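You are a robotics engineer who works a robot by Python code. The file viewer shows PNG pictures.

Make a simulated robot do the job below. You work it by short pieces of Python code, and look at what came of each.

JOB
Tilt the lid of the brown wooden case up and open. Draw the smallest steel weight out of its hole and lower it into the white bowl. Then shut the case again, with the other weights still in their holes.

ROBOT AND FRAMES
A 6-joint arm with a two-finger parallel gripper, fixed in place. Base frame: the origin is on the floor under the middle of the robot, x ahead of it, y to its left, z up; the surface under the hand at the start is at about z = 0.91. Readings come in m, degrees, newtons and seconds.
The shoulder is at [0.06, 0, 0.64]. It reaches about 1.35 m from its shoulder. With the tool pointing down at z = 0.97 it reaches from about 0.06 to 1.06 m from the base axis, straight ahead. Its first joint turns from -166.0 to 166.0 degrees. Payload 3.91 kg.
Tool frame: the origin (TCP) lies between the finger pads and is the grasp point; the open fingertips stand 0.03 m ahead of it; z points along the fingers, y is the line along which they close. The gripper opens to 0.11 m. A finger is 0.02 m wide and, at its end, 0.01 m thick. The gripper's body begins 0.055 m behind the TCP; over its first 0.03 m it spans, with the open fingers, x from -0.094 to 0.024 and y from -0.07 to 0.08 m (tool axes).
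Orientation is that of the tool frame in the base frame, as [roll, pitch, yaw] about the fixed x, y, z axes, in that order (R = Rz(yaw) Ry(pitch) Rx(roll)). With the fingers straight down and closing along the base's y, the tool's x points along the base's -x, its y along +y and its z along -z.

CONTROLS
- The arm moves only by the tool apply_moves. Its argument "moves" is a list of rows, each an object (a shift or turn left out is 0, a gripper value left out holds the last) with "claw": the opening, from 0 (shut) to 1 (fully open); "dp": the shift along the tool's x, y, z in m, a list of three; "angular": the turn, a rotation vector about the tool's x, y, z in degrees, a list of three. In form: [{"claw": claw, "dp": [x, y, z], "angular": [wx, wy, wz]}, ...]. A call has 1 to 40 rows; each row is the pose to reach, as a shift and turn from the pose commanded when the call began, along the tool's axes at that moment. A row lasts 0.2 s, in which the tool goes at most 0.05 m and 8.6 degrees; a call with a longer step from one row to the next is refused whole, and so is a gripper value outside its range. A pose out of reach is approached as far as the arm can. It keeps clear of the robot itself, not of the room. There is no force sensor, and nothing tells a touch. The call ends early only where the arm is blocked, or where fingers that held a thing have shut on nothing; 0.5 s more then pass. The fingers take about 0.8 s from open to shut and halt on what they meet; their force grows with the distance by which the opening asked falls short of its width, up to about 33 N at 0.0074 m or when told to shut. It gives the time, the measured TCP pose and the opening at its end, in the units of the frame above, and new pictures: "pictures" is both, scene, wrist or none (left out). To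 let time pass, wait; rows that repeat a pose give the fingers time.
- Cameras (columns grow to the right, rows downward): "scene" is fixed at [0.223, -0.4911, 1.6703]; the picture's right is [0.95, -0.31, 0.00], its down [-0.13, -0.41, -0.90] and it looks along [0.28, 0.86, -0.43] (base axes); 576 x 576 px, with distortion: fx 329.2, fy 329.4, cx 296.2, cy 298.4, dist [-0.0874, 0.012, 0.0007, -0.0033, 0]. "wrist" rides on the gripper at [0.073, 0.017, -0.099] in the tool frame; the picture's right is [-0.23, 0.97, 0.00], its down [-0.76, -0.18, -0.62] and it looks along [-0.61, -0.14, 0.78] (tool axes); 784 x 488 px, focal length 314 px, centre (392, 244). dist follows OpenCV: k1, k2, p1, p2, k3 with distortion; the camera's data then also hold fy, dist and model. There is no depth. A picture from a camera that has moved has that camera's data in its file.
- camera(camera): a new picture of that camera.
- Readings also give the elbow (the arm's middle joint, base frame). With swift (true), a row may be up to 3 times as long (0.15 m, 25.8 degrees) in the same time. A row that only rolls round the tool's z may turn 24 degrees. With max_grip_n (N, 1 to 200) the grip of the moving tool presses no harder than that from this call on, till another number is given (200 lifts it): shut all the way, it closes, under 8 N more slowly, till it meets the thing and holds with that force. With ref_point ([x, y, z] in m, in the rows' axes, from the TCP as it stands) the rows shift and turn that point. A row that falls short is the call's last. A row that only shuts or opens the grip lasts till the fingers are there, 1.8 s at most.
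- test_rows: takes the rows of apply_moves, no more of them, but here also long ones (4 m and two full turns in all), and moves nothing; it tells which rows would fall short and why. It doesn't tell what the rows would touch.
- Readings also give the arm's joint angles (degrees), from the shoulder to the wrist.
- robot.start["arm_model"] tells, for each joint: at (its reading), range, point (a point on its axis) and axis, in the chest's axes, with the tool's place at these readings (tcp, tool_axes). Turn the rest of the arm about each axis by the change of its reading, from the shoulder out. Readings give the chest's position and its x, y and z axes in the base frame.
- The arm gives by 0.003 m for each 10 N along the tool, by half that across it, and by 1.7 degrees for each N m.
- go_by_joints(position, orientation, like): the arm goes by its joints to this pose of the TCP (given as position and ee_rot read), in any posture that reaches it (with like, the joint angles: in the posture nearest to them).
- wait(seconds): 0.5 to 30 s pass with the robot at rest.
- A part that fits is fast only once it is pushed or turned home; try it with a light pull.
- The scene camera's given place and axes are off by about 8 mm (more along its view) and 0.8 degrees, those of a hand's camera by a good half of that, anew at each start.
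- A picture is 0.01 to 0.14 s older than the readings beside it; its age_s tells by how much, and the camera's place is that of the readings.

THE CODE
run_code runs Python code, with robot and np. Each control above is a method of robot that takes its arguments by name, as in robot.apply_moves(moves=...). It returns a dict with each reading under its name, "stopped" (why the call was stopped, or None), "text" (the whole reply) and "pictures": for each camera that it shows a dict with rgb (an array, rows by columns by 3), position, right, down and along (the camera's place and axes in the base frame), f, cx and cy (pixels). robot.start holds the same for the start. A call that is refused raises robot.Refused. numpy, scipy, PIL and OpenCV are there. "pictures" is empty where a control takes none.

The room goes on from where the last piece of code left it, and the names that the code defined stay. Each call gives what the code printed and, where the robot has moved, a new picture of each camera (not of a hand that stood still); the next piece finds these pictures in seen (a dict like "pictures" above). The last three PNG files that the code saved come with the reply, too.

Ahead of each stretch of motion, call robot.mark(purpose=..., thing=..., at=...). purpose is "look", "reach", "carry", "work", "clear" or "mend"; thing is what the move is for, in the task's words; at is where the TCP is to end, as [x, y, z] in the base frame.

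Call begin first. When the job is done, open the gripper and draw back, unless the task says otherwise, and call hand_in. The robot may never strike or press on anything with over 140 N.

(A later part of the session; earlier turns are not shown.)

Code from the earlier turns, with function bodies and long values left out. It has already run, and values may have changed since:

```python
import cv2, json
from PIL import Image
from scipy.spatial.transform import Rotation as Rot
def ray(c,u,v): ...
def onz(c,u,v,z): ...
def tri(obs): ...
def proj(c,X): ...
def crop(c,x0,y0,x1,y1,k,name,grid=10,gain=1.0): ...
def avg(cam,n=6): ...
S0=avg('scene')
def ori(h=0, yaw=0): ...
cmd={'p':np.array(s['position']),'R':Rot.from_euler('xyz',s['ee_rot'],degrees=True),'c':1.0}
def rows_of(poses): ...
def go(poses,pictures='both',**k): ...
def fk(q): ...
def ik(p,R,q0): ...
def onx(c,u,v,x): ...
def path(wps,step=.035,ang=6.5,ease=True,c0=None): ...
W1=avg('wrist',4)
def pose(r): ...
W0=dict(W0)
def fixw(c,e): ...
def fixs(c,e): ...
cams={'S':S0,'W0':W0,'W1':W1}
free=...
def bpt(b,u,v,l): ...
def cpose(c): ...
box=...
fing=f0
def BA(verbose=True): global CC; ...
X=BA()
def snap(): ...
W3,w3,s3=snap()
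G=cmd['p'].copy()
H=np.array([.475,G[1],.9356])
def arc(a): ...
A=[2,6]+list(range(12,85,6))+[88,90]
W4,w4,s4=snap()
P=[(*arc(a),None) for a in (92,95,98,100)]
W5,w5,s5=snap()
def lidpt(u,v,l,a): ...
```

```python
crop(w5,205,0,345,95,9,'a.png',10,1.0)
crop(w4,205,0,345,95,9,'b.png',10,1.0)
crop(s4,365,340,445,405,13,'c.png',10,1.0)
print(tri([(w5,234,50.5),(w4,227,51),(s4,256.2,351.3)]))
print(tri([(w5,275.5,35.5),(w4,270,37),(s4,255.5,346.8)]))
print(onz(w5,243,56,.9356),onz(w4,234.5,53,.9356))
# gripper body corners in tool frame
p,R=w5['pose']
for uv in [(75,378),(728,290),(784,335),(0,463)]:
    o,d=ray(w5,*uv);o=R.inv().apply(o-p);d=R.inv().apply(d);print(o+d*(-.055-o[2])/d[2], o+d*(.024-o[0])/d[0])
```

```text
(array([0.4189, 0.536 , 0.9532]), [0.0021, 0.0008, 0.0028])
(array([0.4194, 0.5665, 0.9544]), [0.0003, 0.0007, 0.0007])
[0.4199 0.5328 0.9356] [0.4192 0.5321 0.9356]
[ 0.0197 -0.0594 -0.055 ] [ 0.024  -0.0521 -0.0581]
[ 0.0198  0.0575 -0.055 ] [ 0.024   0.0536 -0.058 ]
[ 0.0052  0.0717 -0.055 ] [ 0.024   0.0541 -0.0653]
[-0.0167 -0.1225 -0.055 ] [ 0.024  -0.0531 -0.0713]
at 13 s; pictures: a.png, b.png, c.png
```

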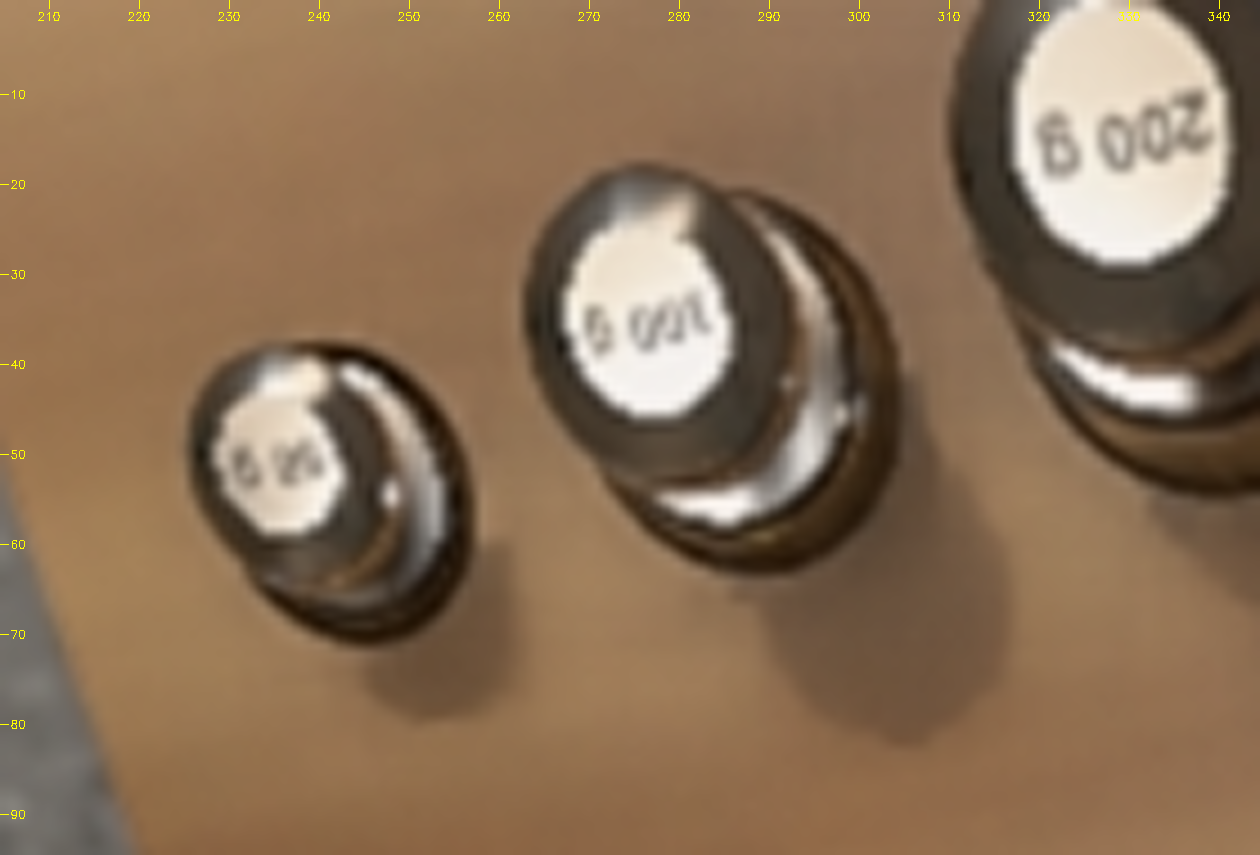

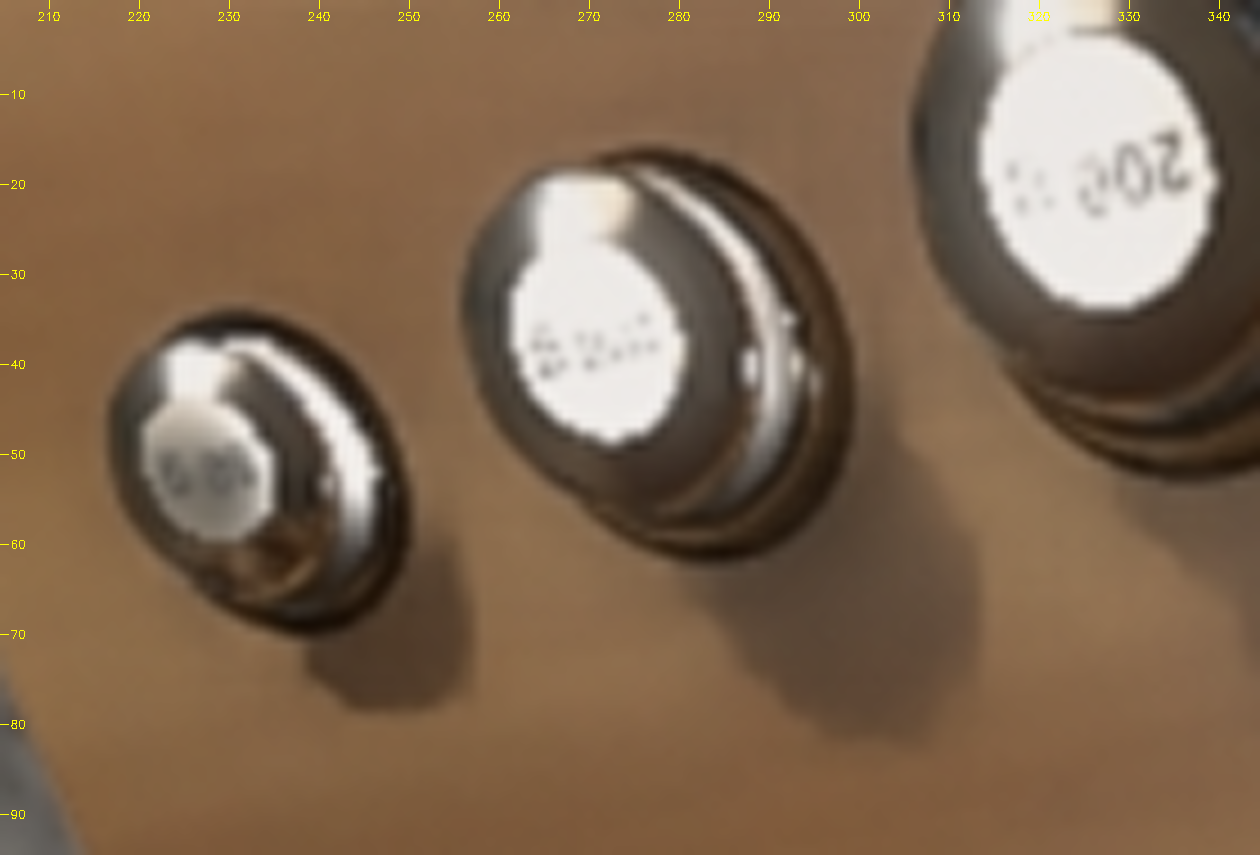

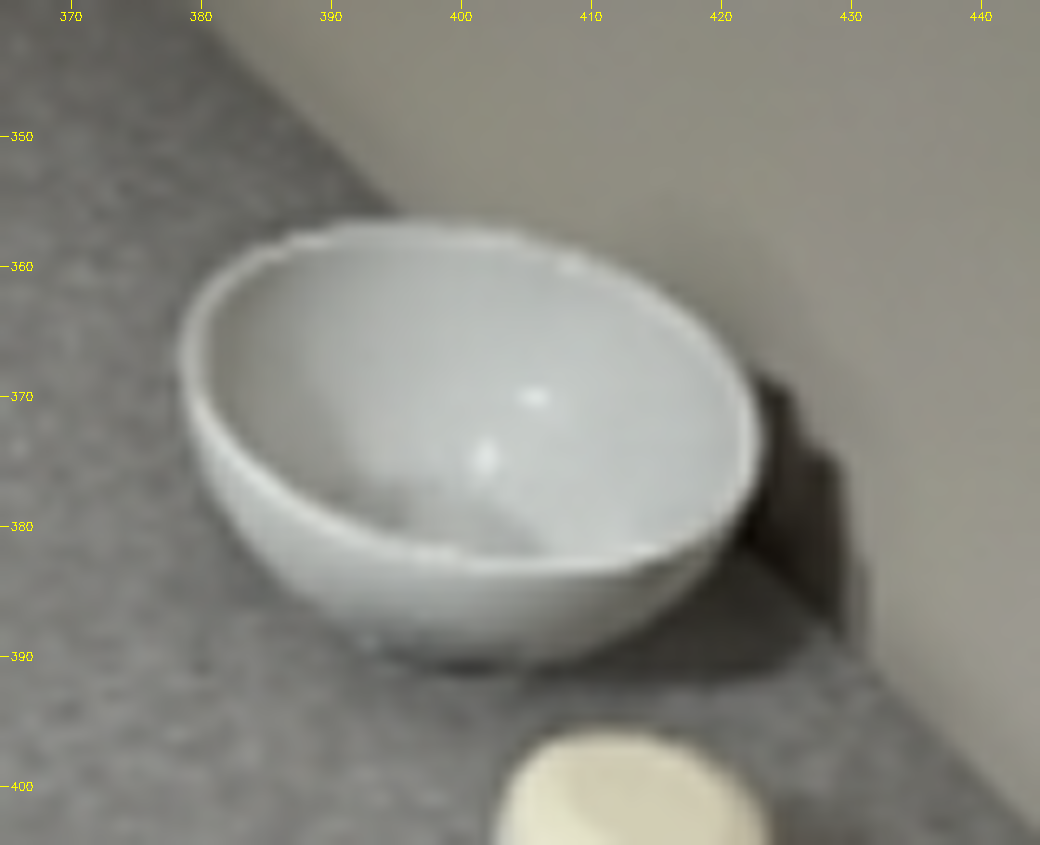

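```python
p0,R0=cmd['p'].copy(),cmd['R']
up=p0-R0.apply([0,0,.033])
robot.mark(purpose='clear',thing='lid of the brown wooden case',at=up.tolist())
r6=go([(p0,R0,.66),(p0-R0.apply([0,0,.012]),R0,.66),(up,R0,.66)])
W6,w6,s6=snap()
H=np.array([.4762,G[1],.9368])
for a in (100,103,106,110):
    print(a,[proj(w6,lidpt(0,v,l,a)).round(1) for v,l in[(-1,'s'),(1,'s'),(-1,'t'),(1,'t')]])
crop(w6,0,0,784,488,2,'b.png',50,1.2)
```

```text
time: 14.3
position: [0.5387, 0.6295, 1.111]
ee_rot: [-179.9, -20.0, -179.9]
finger_gap: 0.0725
joint angles: [-49.0, 26.3, 0.0, 51.9, 16.2, 114.3, 53.9]
elbow: [0.2588, 0.2297, 1.1516]
joints allow a turn about the tool's z of: [80.0, -190.0]
chest position: [0.0632, 0.0022, 0.6391]
chest axes: [[1.0, 0.0, -0.0036], [0.0, 1.0, -0.0032], [0.0036, 0.0032, 1.0]]
stopped None err [-0.0016  0.0001  0.0004] [-0.094  -0.0001  0.1342]
100 [array([157.6, 166.5]), array([664.2,  51.1]), array([218.9, 273.6]), array([638.7, 204. ])]
103 [array([163.8, 177.2]), array([661.4,  67.2]), array([226.1, 277.7]), array([632.6, 211.5])]
106 [array([170.3, 187.4]), array([658.1,  82.5]), array([233., 281.]), array([626.6, 217.9])]
110 [array([179. , 199.9]), array([653.4, 101.7]), array([241.7, 284.4]), array([618.8, 224.9])]
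at 14 s; pictures: scene, wrist, b.png
```

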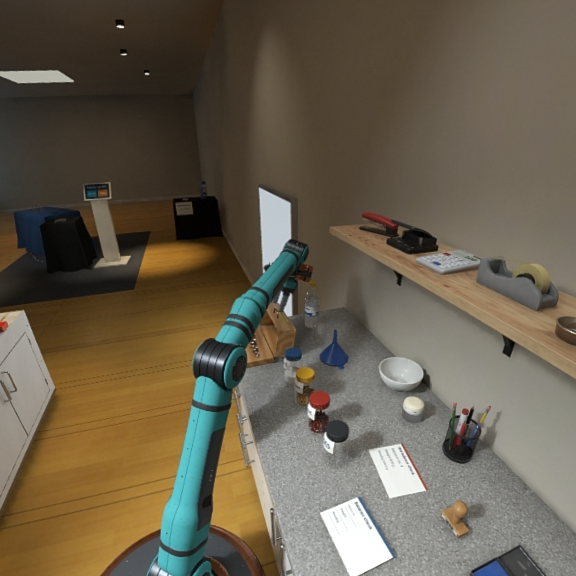

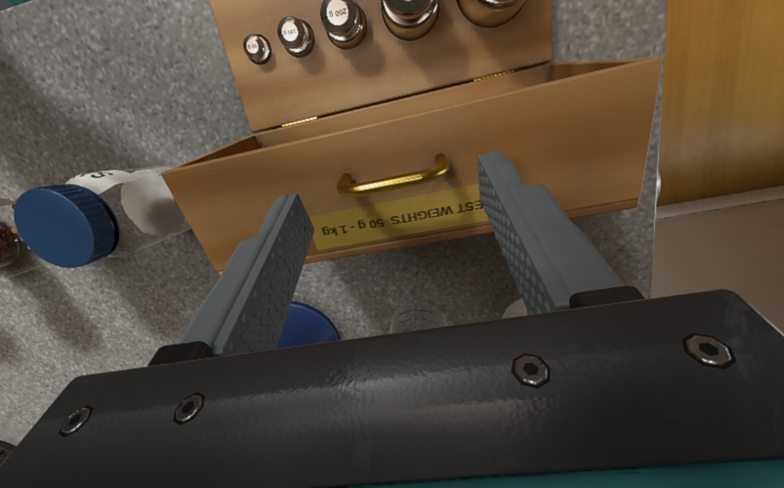

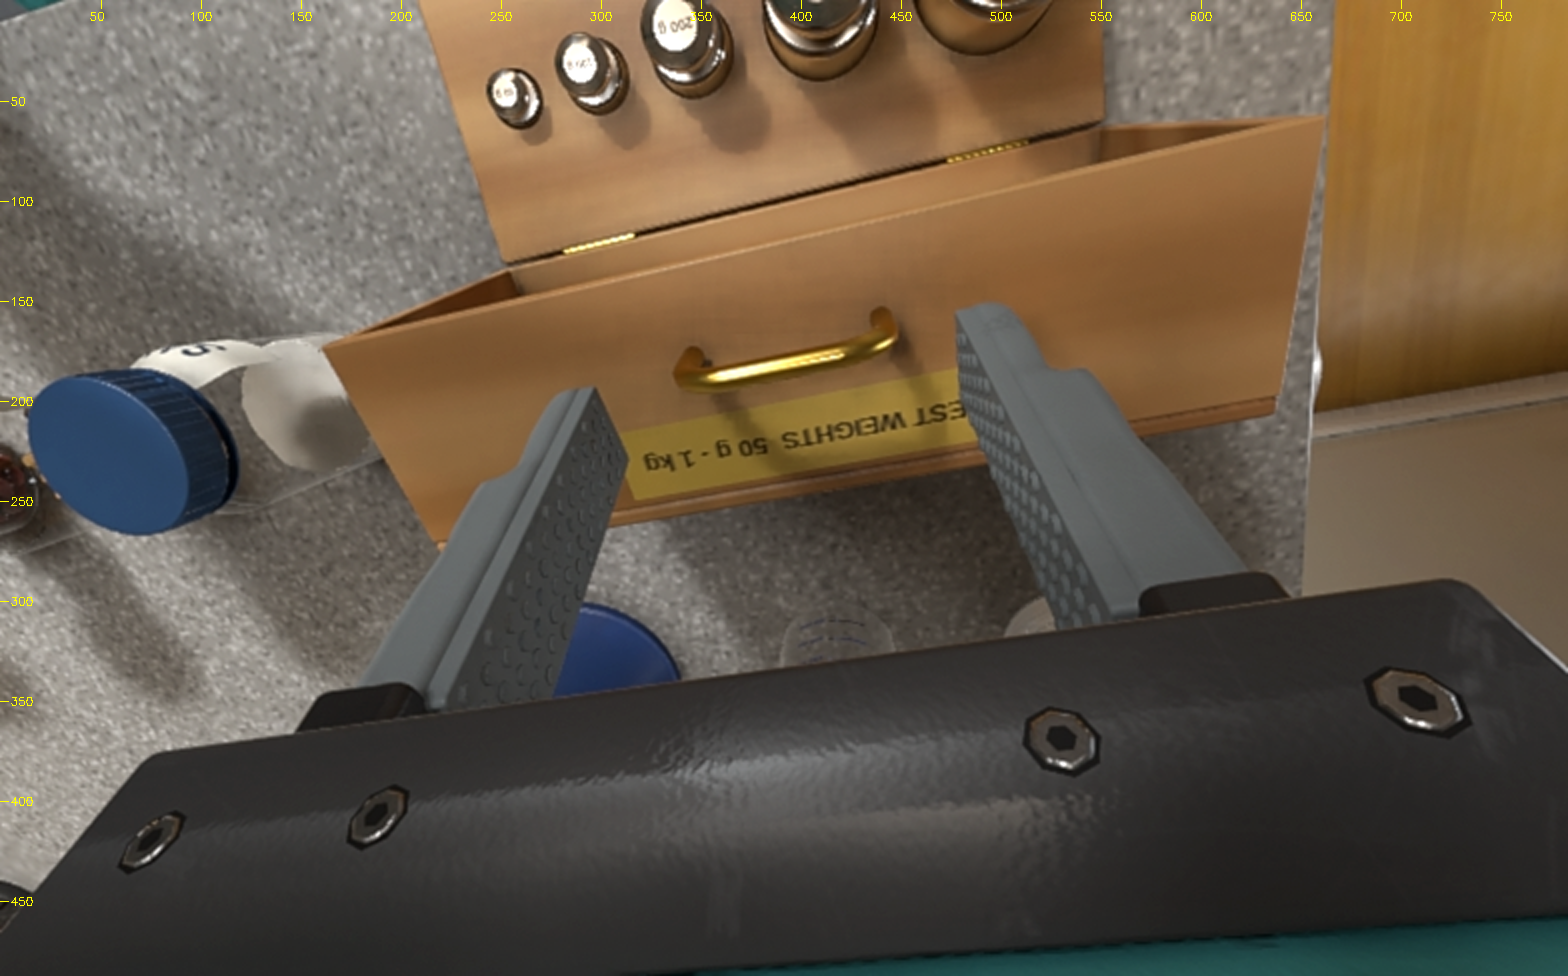

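```python
hov=[.4195,.533,1.015]
P=path([([.475,.58,1.115],ori(8,40),.5),([.425,.538,1.075],ori(0,80),.36),(hov,ori(0,90),.32)],step=.03,ang=8)
print(len(P),robot.test_rows(moves=rows_of(P))['text'])
robot.mark(purpose='reach',thing='smallest steel weight',at=hov)
r7=go(P)
W7,w7,s7=snap()
crop(w7,0,0,784,488,2,'b.png',50,1.2)
crop(w7,320,90,470,220,8,'a.png',10,1.2)
```

```text
14 every row is in reach
time: 17.7
position: [0.419, 0.5319, 1.0153]
ee_rot: [-180.0, -0.1, -90.0]
finger_gap: 0.0359
joint angles: [-56.1, 4.2, 0.0, 91.1, -0.1, 84.6, -33.9]
elbow: [0.1112, 0.0743, 1.2271]
joints allow a turn about the tool's z of: [200.0, -130.0]
chest position: [0.0624, 0.0015, 0.6391]
chest axes: [[1.0, 0.0, -0.0023], [0.0, 1.0, -0.002], [0.0023, 0.002, 1.0]]
stopped None err [-0.0005 -0.0011  0.0003] [-0.1 -0.   0. ]
at 18 s; pictures: scene, wrist, b.png, a.png
```

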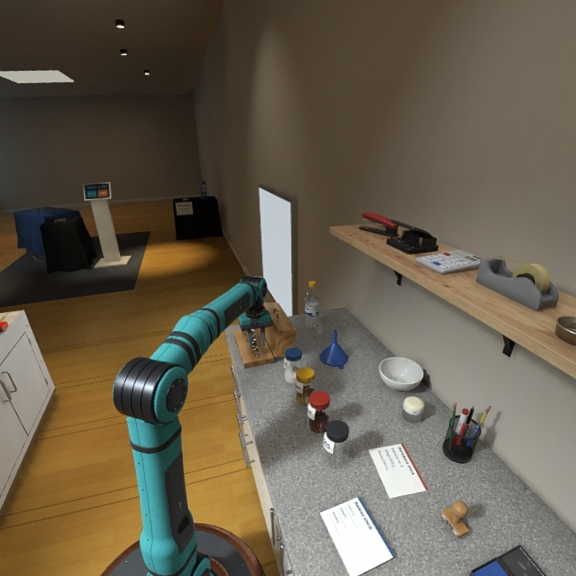

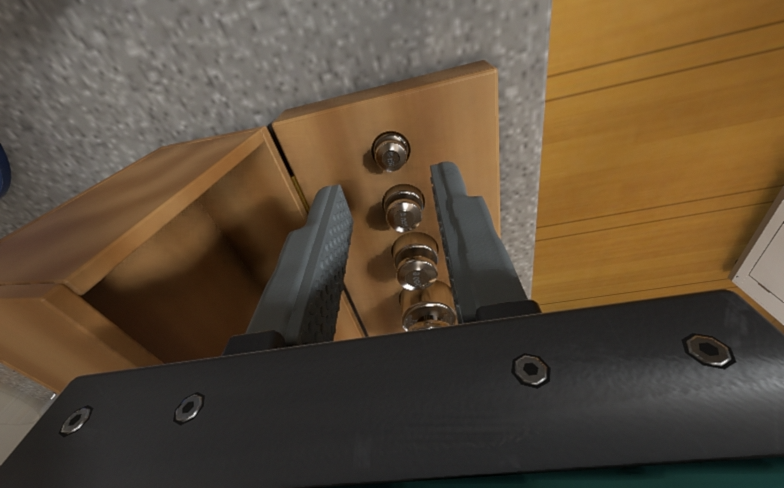

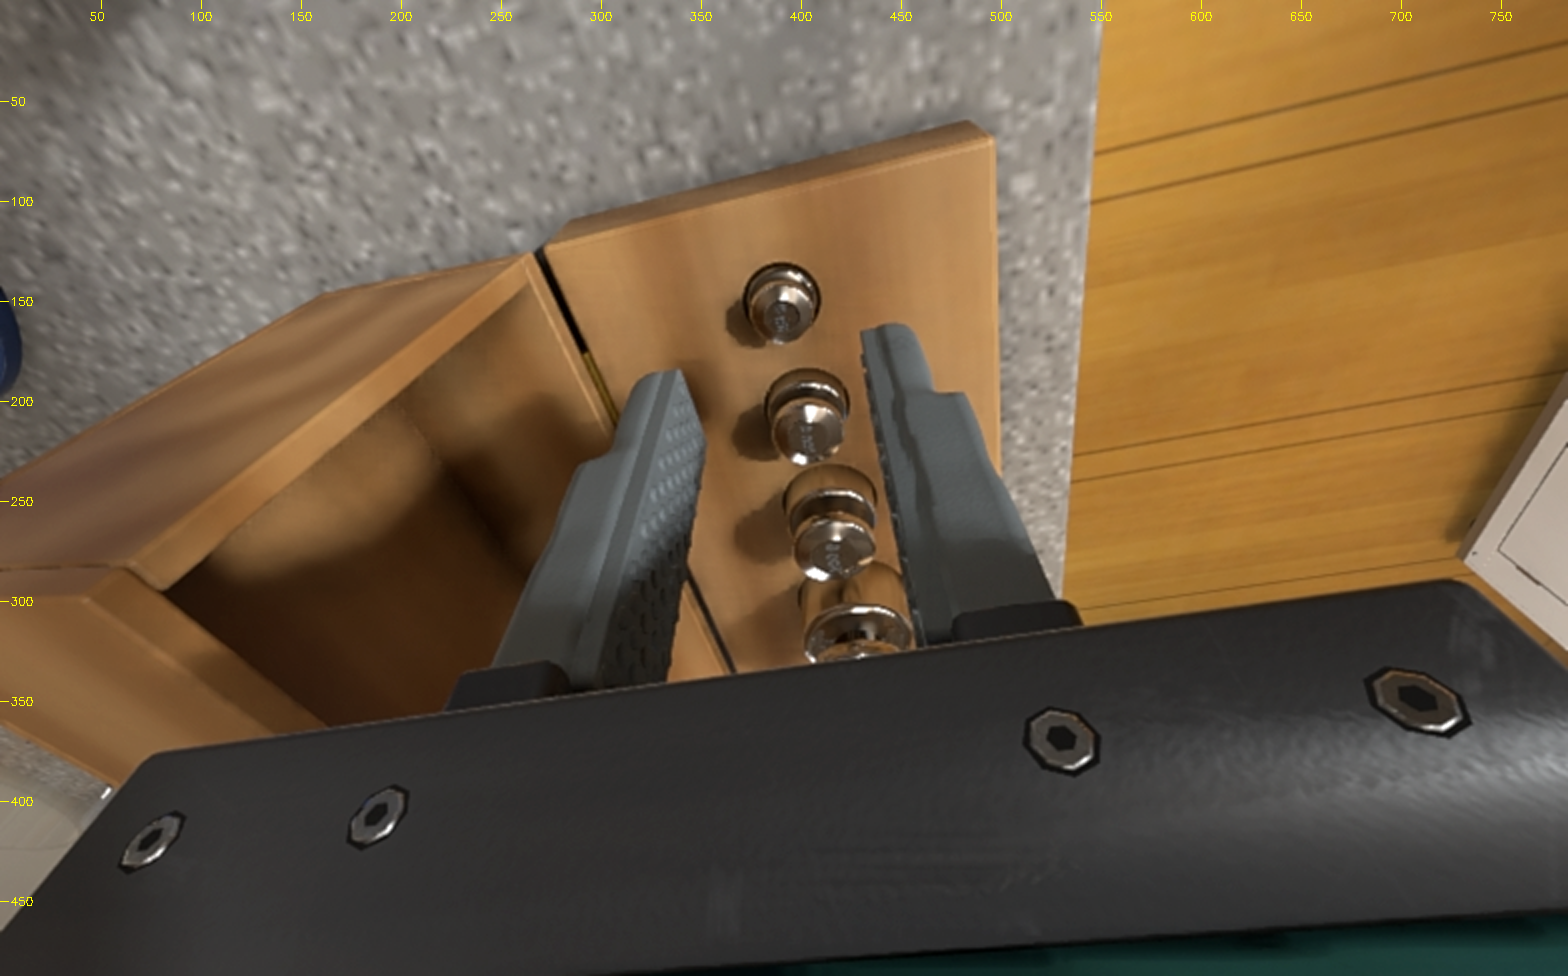

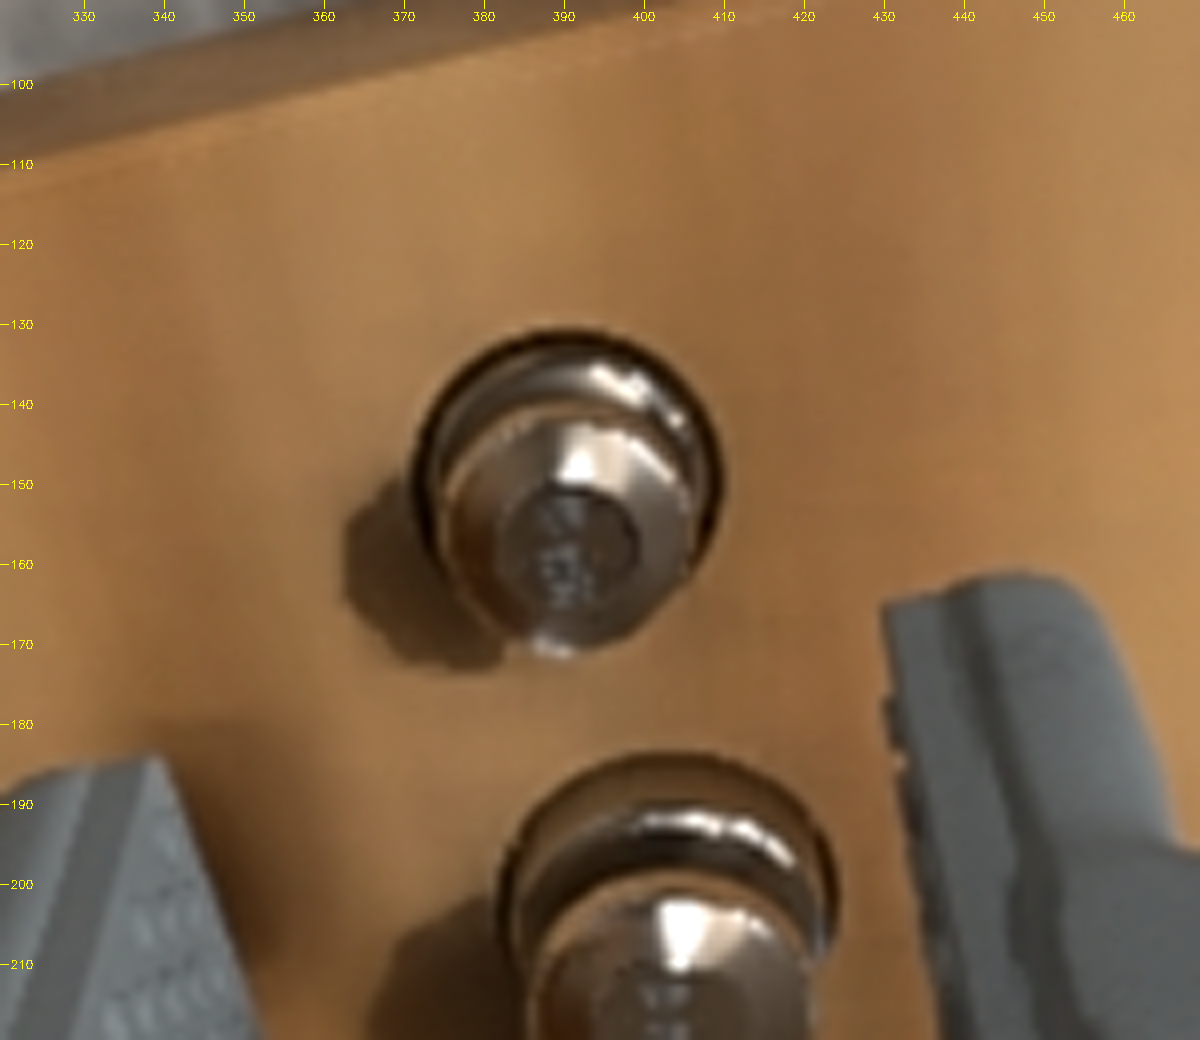

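```python
cams.update({'W4':W4,'W5':W5,'W6':W6,'W7':W7})
box+=[('W7',(0,-1,'s'),(496.7,68.3)),('W7',(0,-1,'b'),(484.3,60)),('W7',(1,-1,'s'),(270.5,122.8)),('W7',(1,-1,'b'),(285,109.3)),
('W6',(1,-1,'s'),(251.3,131)),('W6',(1,1,'s'),(551.5,60)),('W4',(1,-1,'s'),(236.7,143.5)),('W4',(1,1,'s'),(566,66)),('W5',(1,-1,'s'),(237.7,143.5)),('W5',(1,1,'s'),(566.7,67))]
fing+=[('W7',(1,-.018),(339.5,184)),('W7',(-1,-.018),(352.5,221)),('W7',(1,.018),(429.6,165))]
free['w50']=[('W4',(227.7,51.7)),('W5',(235.5,50.8)),('W6',(252.2,46)),('W7',(390.4,158.2))]
free['h50']=[('W4',(234.7,52)),('W5',(242.6,54.3)),('W7',(390.4,149.7))]
free['w100']=[('W4',(271,37.3)),('W5',(276.5,35)),('W6',(290,32.3)),('W7',(403.5,218))]
Xn=BA()
c=CC['W7']
print(onz(c,371,149.7,.9356),onz(c,410,149.7,.9356),onz(c,375,156,.943),onz(c,406.3,156,.943))
```

```text
wrist [-0.0095 -0.0009  0.0126  0.0019  0.0014 -0.0081] [0.0005 0.0003 0.0009 0.002  0.0025 0.0015] 
scene [ 0.0042 -0.0039  0.0007 -0.0022  0.0045 -0.0116] 
box [0.3614 0.6293 0.1141 0.2477 0.9103 0.9353 1.0059 0.0023] [0.0006 0.0005 0.0005 0.0008 0.0007 0.0006 0.0007 0.0017] 
fing [0.0097 0.0293 0.0007] [0.0001 0.0008 0.0002]
ftip [0.7074 0.4601 1.032 ] [0.002  0.0011 0.0015]
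salt [0.5173 0.3901 1.0216] [0.0015 0.001  0.0023]
red [0.5139 0.1536 1.0235] [0.0013 0.0019 0.0012]
black [0.5161 0.0352 1.0225] [0.0015 0.0025 0.0017]
cream [0.8016 0.0937 0.9628] [0.0029 0.0024 0.0024]
bottle [0.7166 0.7281 1.1229] [0.0037 0.0016 0.0015]
yel [0.516  0.2719 1.0232] [0.0012 0.0016 0.0012]
hl [0.3613 0.6045 0.9591] [0.0009 0.0005 0.0007]
hr [0.3602 0.6546 0.9597] [0.0009 0.0005 0.0007]
bar [0.3369 0.6296 0.9594] [0.0008 0.0005 0.0007]
shelf_top_corner [0.7081 0.5484 1.4026] [0.0029 0.0019 0.0028]
bracket [ 0.9456 -0.0478  1.1961] [0.0038 0.0035 0.0026]
w50 [0.4189 0.533  0.9465] [0.0005 0.0005 0.0008]
h50 [0.4188 0.5326 0.9361] [0.0005 0.0005 0.0009]
w100 [0.4188 0.5665 0.953 ] [0.0005 0.0005 0.0008]
[[ 0.0003  0.0005  0.      0.0007 -0.0002 -0.0011]
 [ 0.0013  0.0005  0.0005 -0.0002 -0.0008  0.0005]
 [-0.0006 -0.0012 -0.001   0.0006  0.0005 -0.0006]
 [-0.0003 -0.0001  0.0002 -0.0003  0.0002 -0.0006]
 [-0.0005 -0.0006  0.0002 -0.0006  0.0004  0.0004]
 [ 0.0003  0.0005  0.0006  0.0007 -0.0001  0.0002]
 [-0.0003  0.0001 -0.0007 -0.0001  0.0001  0.001 ]]
[-0.1 -0.   0.2 -0.1 -0.2 -0.  -0.2 -0.4  0.1  0.2  0.2  0.2  0.2 -0.
  0.2  0.3 -0.2  0.6  0.4  0.2  0.2 -1.2 -0.5  0.2 -0.1 -0.4 -0.3 -0.3
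 -0.1  0.1 -0.2  0.7  0.8 -0.1 -0.1  0.3  0.2 -0.5  0.1 -0.1  0.1  0.1
 -0.2 -0.2  0.  -0.4  1.1  0.4 -0.3  0.2  0.5  0.4  0.4  0.2 -0.5  0.1
  0.   0.1 -0.5  0.1 -0.1 -0.3  0.4  0.3  0.   0.1  0.4  0.5 -0.1  0.1
 -0.1 -0.2  0.1  0.  -0.4 -0.  -0.3 -0.5 -0.2 -0.3  0.3 -0.1 -0.1 -0.4
  0.2 -0.7 -0.7  0.1  0.3  1.1  0.1  0.3  0.5  0.3  0.3 -0.2 -0.2  0.3
  0.  -0.  -0.  -0.  -0.7  0.5  0.4  0.5 -0.3  0.   0.3 -0.2 -0.  -0.2
 -0.2  0.3  0.1  0.2 -0.1 -0.5 -0.1 -0.1 -0.1 -0.1 -1.7 -0.5  1.5 -0.1
  0.1 -0.  -0.1  0.   0.4 -0.  -0.3  0.   0.2 -0.  -0.2  0.   0.4  0.4
  0.2  0.3 -0.  -0.5 -0.4 -0.3  0.2 -0.3 -0.  -0.1 -0.1  0.1 -0.3 -0.
 -0.1  0.1  0.1 -0.   0.   0.   0.2  0.   0.2  0.2 -0.4 -0.4 -0.1 -0.
 -1.  -0.1  1.3  0.1  0.1 -0.6  0.3 -0.2  0.  -0.1  0.2 -0.6 -0.2 -0.4
  0.4  0.   0.2  0.4  0.   0.3 -0.1 -0.4  1.   0.4  0.4 -0.1 -0.3  0.2
 -0.4 -0.9 -0.7  0.2  0.2 -0.2 -0.2 -0.1  0.2 -0.1  0.1 -0.3 -0.4 -0.4
  0.2 -0.2  0.2  0.2  0.2  0.4  0.4  0.3 -0.1  0.1 -0.3  0.1 -0.6 -0.1
  0.1  0.4]
[0.4291 0.5305 0.9356] [0.4084 0.5351 0.9356] [0.4268 0.5315 0.943 ] [0.4107 0.5351 0.943 ]
at 18 s; pictures: none, as the robot has not moved
```

```python
X=Xn
gw=np.array([.419,.5335,.9672])
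robot.mark(purpose='reach',thing='smallest steel weight',at=gw.tolist())
R=ori(0,90)
r8=go([(gw+[0,0,.034],R,.3),(gw+[0,0,.016],R,.27),(gw+[0,0,.005],R,.27),(gw,R,.27),(gw,R,0.)],max_grip_n=13)
W8,w8,s8=snap()
crop(w8,310,130,480,260,7,'a.png',10,1.3)
print(W8['pose'][0],proj(w8,[.4189,.533,.9465]))
```

```text
time: 20.0
position: [0.418, 0.5315, 0.9688]
ee_rot: [179.9, 0.0, -90.0]
finger_gap: 0.015
joint angles: [-56.1, 4.5, 0.0, 95.8, 0.1, 79.6, -33.9]
elbow: [0.1119, 0.0757, 1.2268]
joints allow a turn about the tool's z of: [200.0, -130.0]
chest position: [0.0624, 0.0015, 0.6391]
chest axes: [[1.0, 0.0, -0.0023], [0.0, 1.0, -0.002], [0.0023, 0.002, 1.0]]
stopped None err [-0.001  -0.002   0.0016] [-0.   0.1  0. ]
[0.419  0.533  0.9674] [388.579  205.9889]
at 20 s; pictures: scene, wrist, a.png
```

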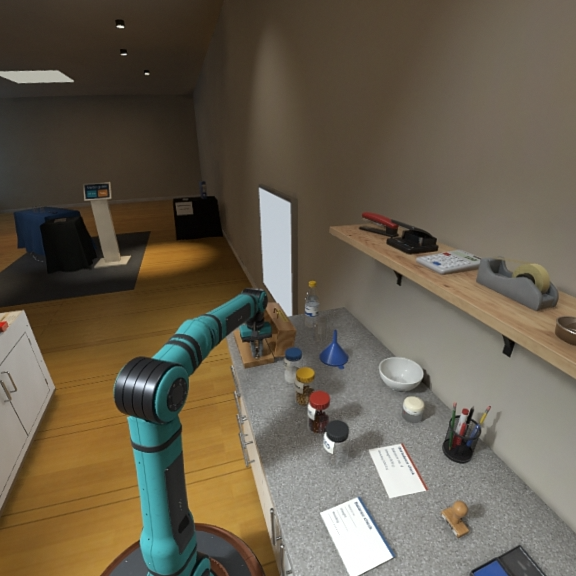

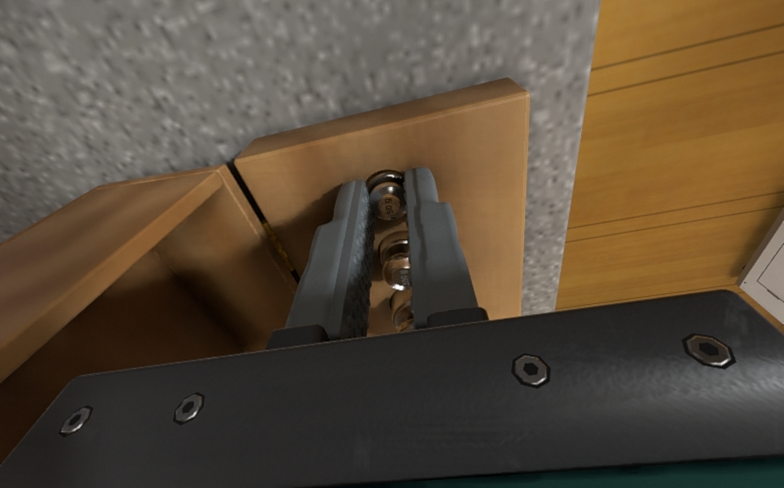

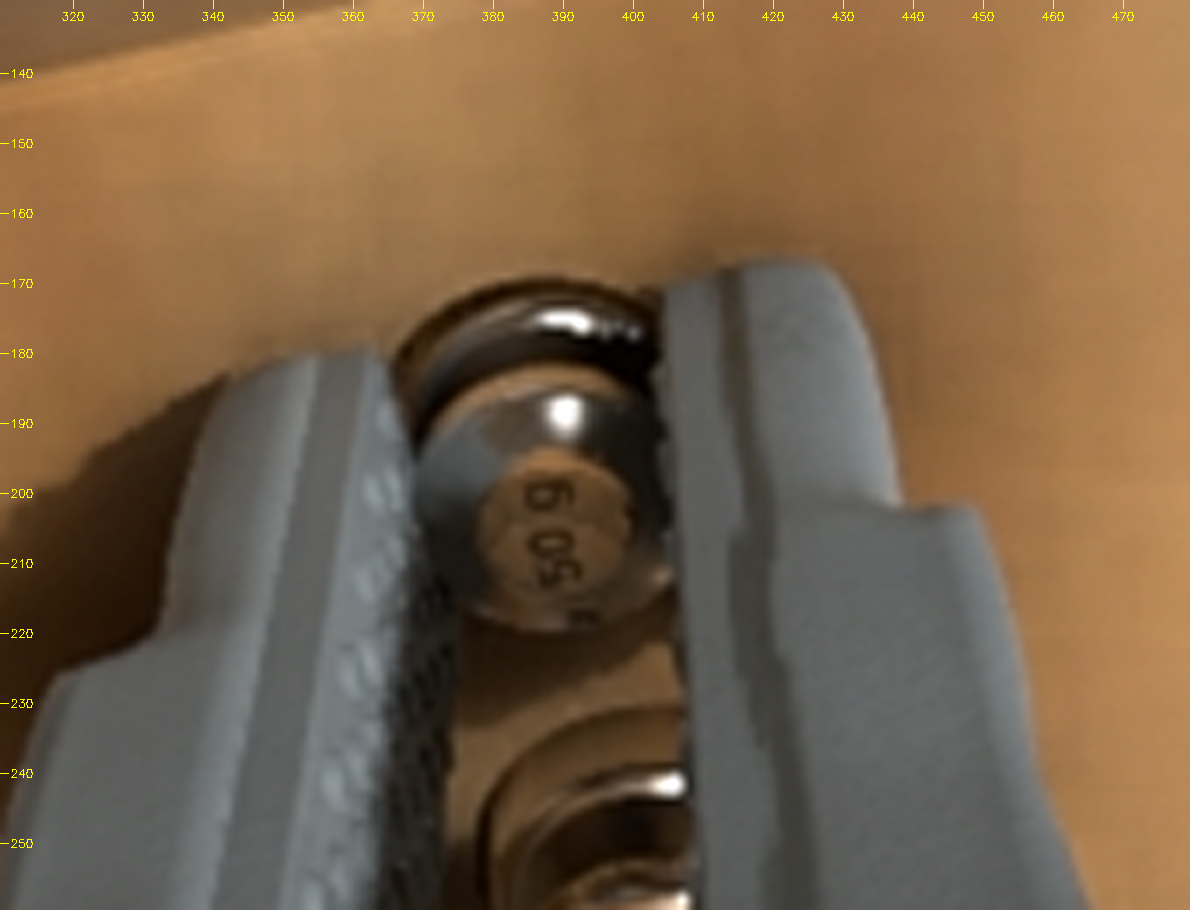

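```python
Sx=CC['S']
rim=[(378.3,367),(381.5,361.3),(387,357.8),(395,356.3),(403,357.2),(410,359.7),(417,363.5),(421.7,368.7),(423.3,374),(421,379.5),(415,382.7),(406,383.8),(397,383),(390,380.7),(383.5,376.7),(379.5,371.7)]
def circ(P):
    A=np.c_[2*P[:,:2],np.ones(len(P))];s_=np.linalg.lstsq(A,(P[:,:2]**2).sum(1),rcond=None)[0];return s_[:2],np.sqrt(s_[2]+s_[0]**2+s_[1]**2)
im=cv2.resize(W0['rgb'][300:360,285:390],None,fx=10,fy=10,interpolation=cv2.INTER_CUBIC)
im1=cv2.resize(W1['rgb'][225:285,255:330],None,fx=10,fy=10,interpolation=cv2.INTER_CUBIC)
for z,col in ((.96,(255,0,0)),(.97,(0,255,0)),(.98,(0,0,255))):
    c_,r_=circ(np.array([onz(Sx,*p,z) for p in rim]));print(z,c_,r_)
    for t in np.linspace(0,6.28,80):
        Q=[c_[0]+r_*np.cos(t),c_[1]+r_*np.sin(t),z]
        u=(proj(CC['W0'],Q)-[285,300]+.5)*10;cv2.circle(im,(int(u[0]),int(u[1])),2,col,-1)
        u=(proj(CC['W1'],Q)-[255,225]+.5)*10;cv2.circle(im1,(int(u[0]),int(u[1])),2,col,-1)
Image.fromarray(im).save('a.png');Image.fromarray(im1).save('b.png')
print('wall',[onz(Sx,*p,.9103) for p in [(344.5,307),(390,351),(431,391),(450,409)]])
print('shelf edge',[onz(Sx,*p,1.4026) for p in [(329.5,226.3),(420,273),(479,305)]],onx(Sx,420,283.5,.708))
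q=np.array(r8['joint angles'],float)
for p in ([.419,.533,1.09],[.52,.335,1.105],[.64,.29,1.07],[.83,.25,1.045],[.86,.25,.965]):
    q=ik(np.array(p),ori(0,90),q);print(p,q.round(1),fk(q)[2][3],fk(q)[2][4],fk(q)[2][5])
crop(S0,195,195,315,320,8,'c.png',10,1.3)
print([proj(Sx,[.395,.444,z]) for z in (1.4516,1.5016,1.5216)],proj(Sx,[.445,.444,1.4516]),proj(Sx,[.465,.444,1.4516]))
```

```text
0.96 [0.8638 0.2505] 0.07699615512762972
0.97 [0.8549 0.24  ] 0.07591324167477348
0.98 [0.8459 0.2295] 0.07483032822192807
wall [array([0.939 , 0.8344, 0.9103]), array([0.9387, 0.42  , 0.9103]), array([0.9384, 0.165 , 0.9103]), array([0.9403, 0.0726, 0.9103])]
shelf edge [array([0.7094, 0.5546, 1.4026]), array([0.7195, 0.0704, 1.4026]), array([ 0.721 , -0.1029,  1.4026])] [0.708  0.0516 1.3857]
[0.419, 0.533, 1.09] [-56.    5.1  -0.   82.5   0.   92.4 -34. ] [0.1144 0.0815 1.2255] [0.2111 0.2249 1.2791] [0.4189 0.5331 1.295 ]
[0.52, 0.335, 1.105] [-36.   -2.    0.   88.7   0.   93.2 -54. ] [0.0803 0.0152 1.2331] [0.2196 0.1165 1.2891] [0.5199 0.3351 1.31  ]
[0.64, 0.29, 1.07] [-26.6   5.4  -0.   84.1   0.   90.4 -63.4] [0.1508 0.0456 1.2248] [0.3072 0.1238 1.2723] [0.64   0.2901 1.275 ]
[0.83, 0.25, 1.045] [-18.   22.2   0.   64.3   0.   93.5 -72. ] [0.3132 0.0823 1.1705] [0.4768 0.1354 1.2273] [0.83   0.2501 1.25  ]
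[0.86, 0.25, 0.965] [-17.4  24.7   0.   68.9   0.   86.4 -72.6] [0.3359 0.0864 1.1584] [0.5056 0.1394 1.1934] [0.86   0.2501 1.17  ]
[array([246.1262, 226.2974]), array([244.9915, 208.8431]), array([244.5298, 201.6703])] [263.0105 224.9077] [269.6294 224.3727]
at 20 s; pictures: a.png, b.png, c.png
```

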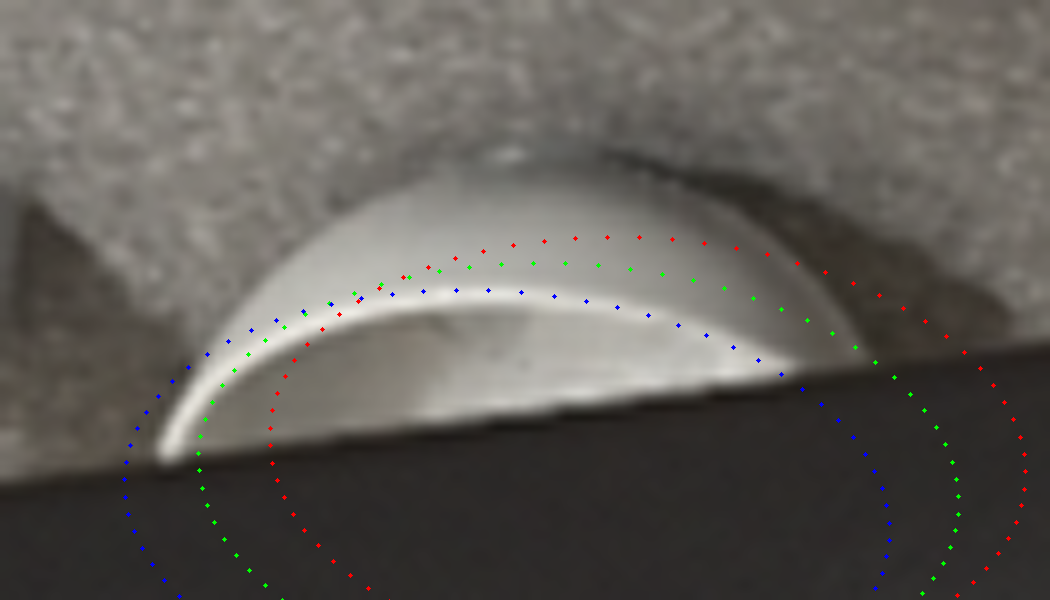

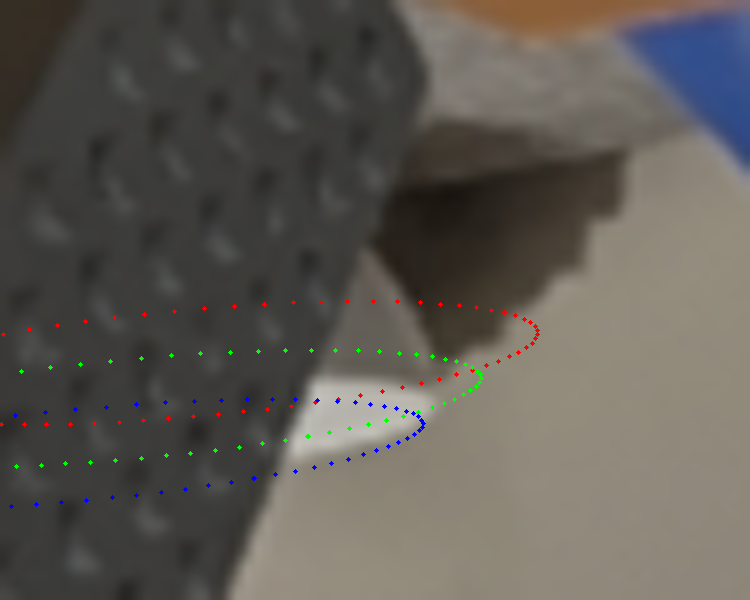

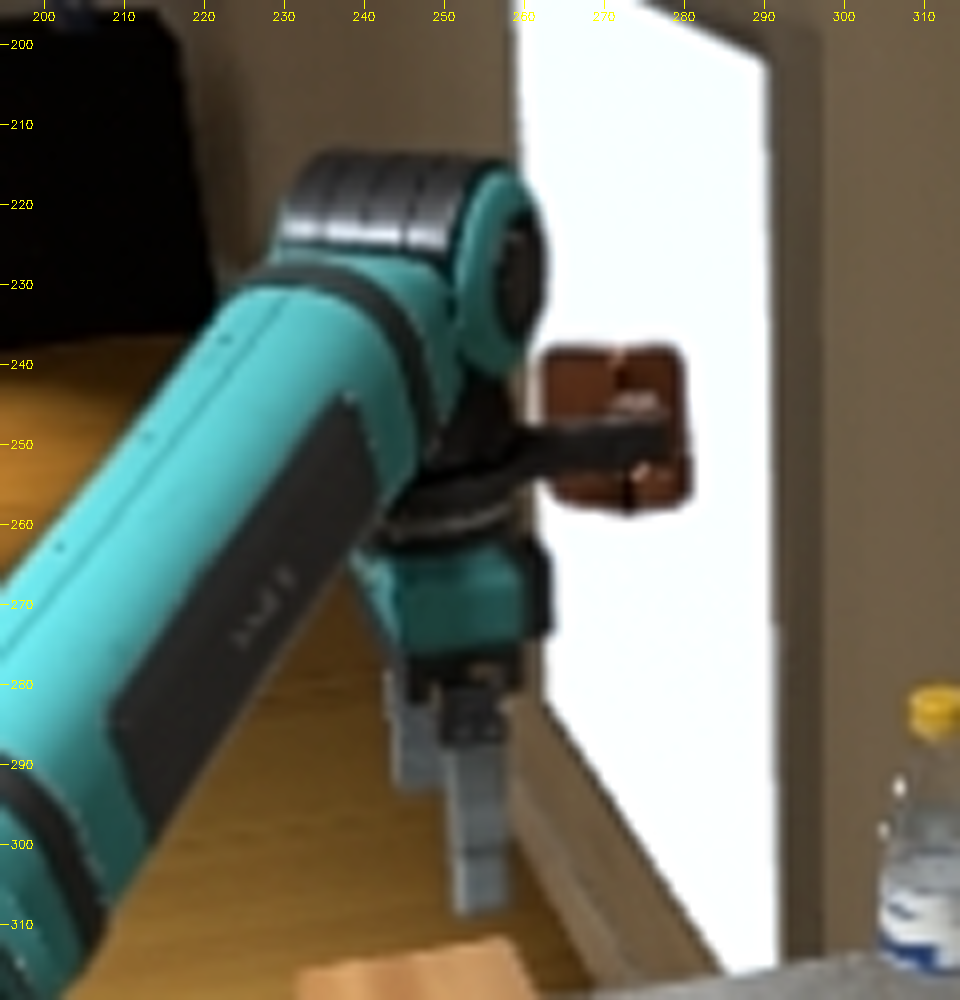

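```python
R=ori(0,90)
hb=np.array([.848,.233,1.045])
P=[(gw+[0,0,d],R,None) for d in (.004,.012,.024,.042)]
sv=cmd['p'].copy();cmd['p']=P[-1][0]
Q=path([([.423,.50,1.07],R,None),([.52,.35,1.108],R,None),([.70,.262,1.082],R,None),([.835,.235,1.052],R,None)],step=.034,ease=False)
cmd['p']=sv
P+=[(a,b,None) for a,b,c in Q]+[(hb,R,None)]
print(np.array([p[0] for p in P]));print(robot.test_rows(moves=rows_of(P))['text'])
robot.mark(purpose='carry',thing='smallest steel weight',at=hb.tolist())
r9=go(P)
W9,w9,s9=snap()
crop(w9,0,0,784,488,2,'b.png',50,1.0)
crop(s9,350,280,460,405,9,'a.png',10,1.2)
```

```text
[[0.419  0.5335 0.9712]
 [0.419  0.5335 0.9792]
 [0.419  0.5335 0.9912]
 [0.419  0.5335 1.0092]
 [0.4201 0.5193 1.0439]
 [0.4227 0.502  1.0686]
 [0.4291 0.4796 1.0804]
 [0.4426 0.4514 1.0904]
 [0.4612 0.4205 1.0984]
 [0.483  0.3902 1.1042]
 [0.5059 0.3635 1.1074]
 [0.5285 0.343  1.1078]
 [0.5539 0.3251 1.1059]
 [0.5826 0.3085 1.1023]
 [0.6133 0.2935 1.0975]
 [0.6451 0.2803 1.0919]
 [0.677  0.269  1.0861]
 [0.708  0.2598 1.0806]
 [0.7391 0.2517 1.0745]
 [0.7706 0.2447 1.0675]
 [0.8026 0.239  1.06  ]
 [0.835  0.235  1.052 ]
 [0.848  0.233  1.045 ]]
every row is in reach
time: 25.1
position: [0.8489, 0.2325, 1.0461]
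ee_rot: [179.8, 0.1, -89.9]
finger_gap: 0.015
joint angles: [-16.5, 23.0, 0.0, 62.7, 0.1, 94.2, -73.5]
elbow: [0.3215, 0.0773, 1.1693]
joints allow a turn about the tool's z of: [240.0, -90.0]
chest position: [0.0639, 0.0005, 0.6399]
chest axes: [[1.0, 0.0, -0.0049], [0.0, 1.0, -0.0011], [0.0049, 0.0011, 1.0]]
stopped None err [ 0.0009 -0.0005  0.0011] [0.0998 0.2001 0.1002]
at 25 s; pictures: scene, wrist, b.png, a.png
```

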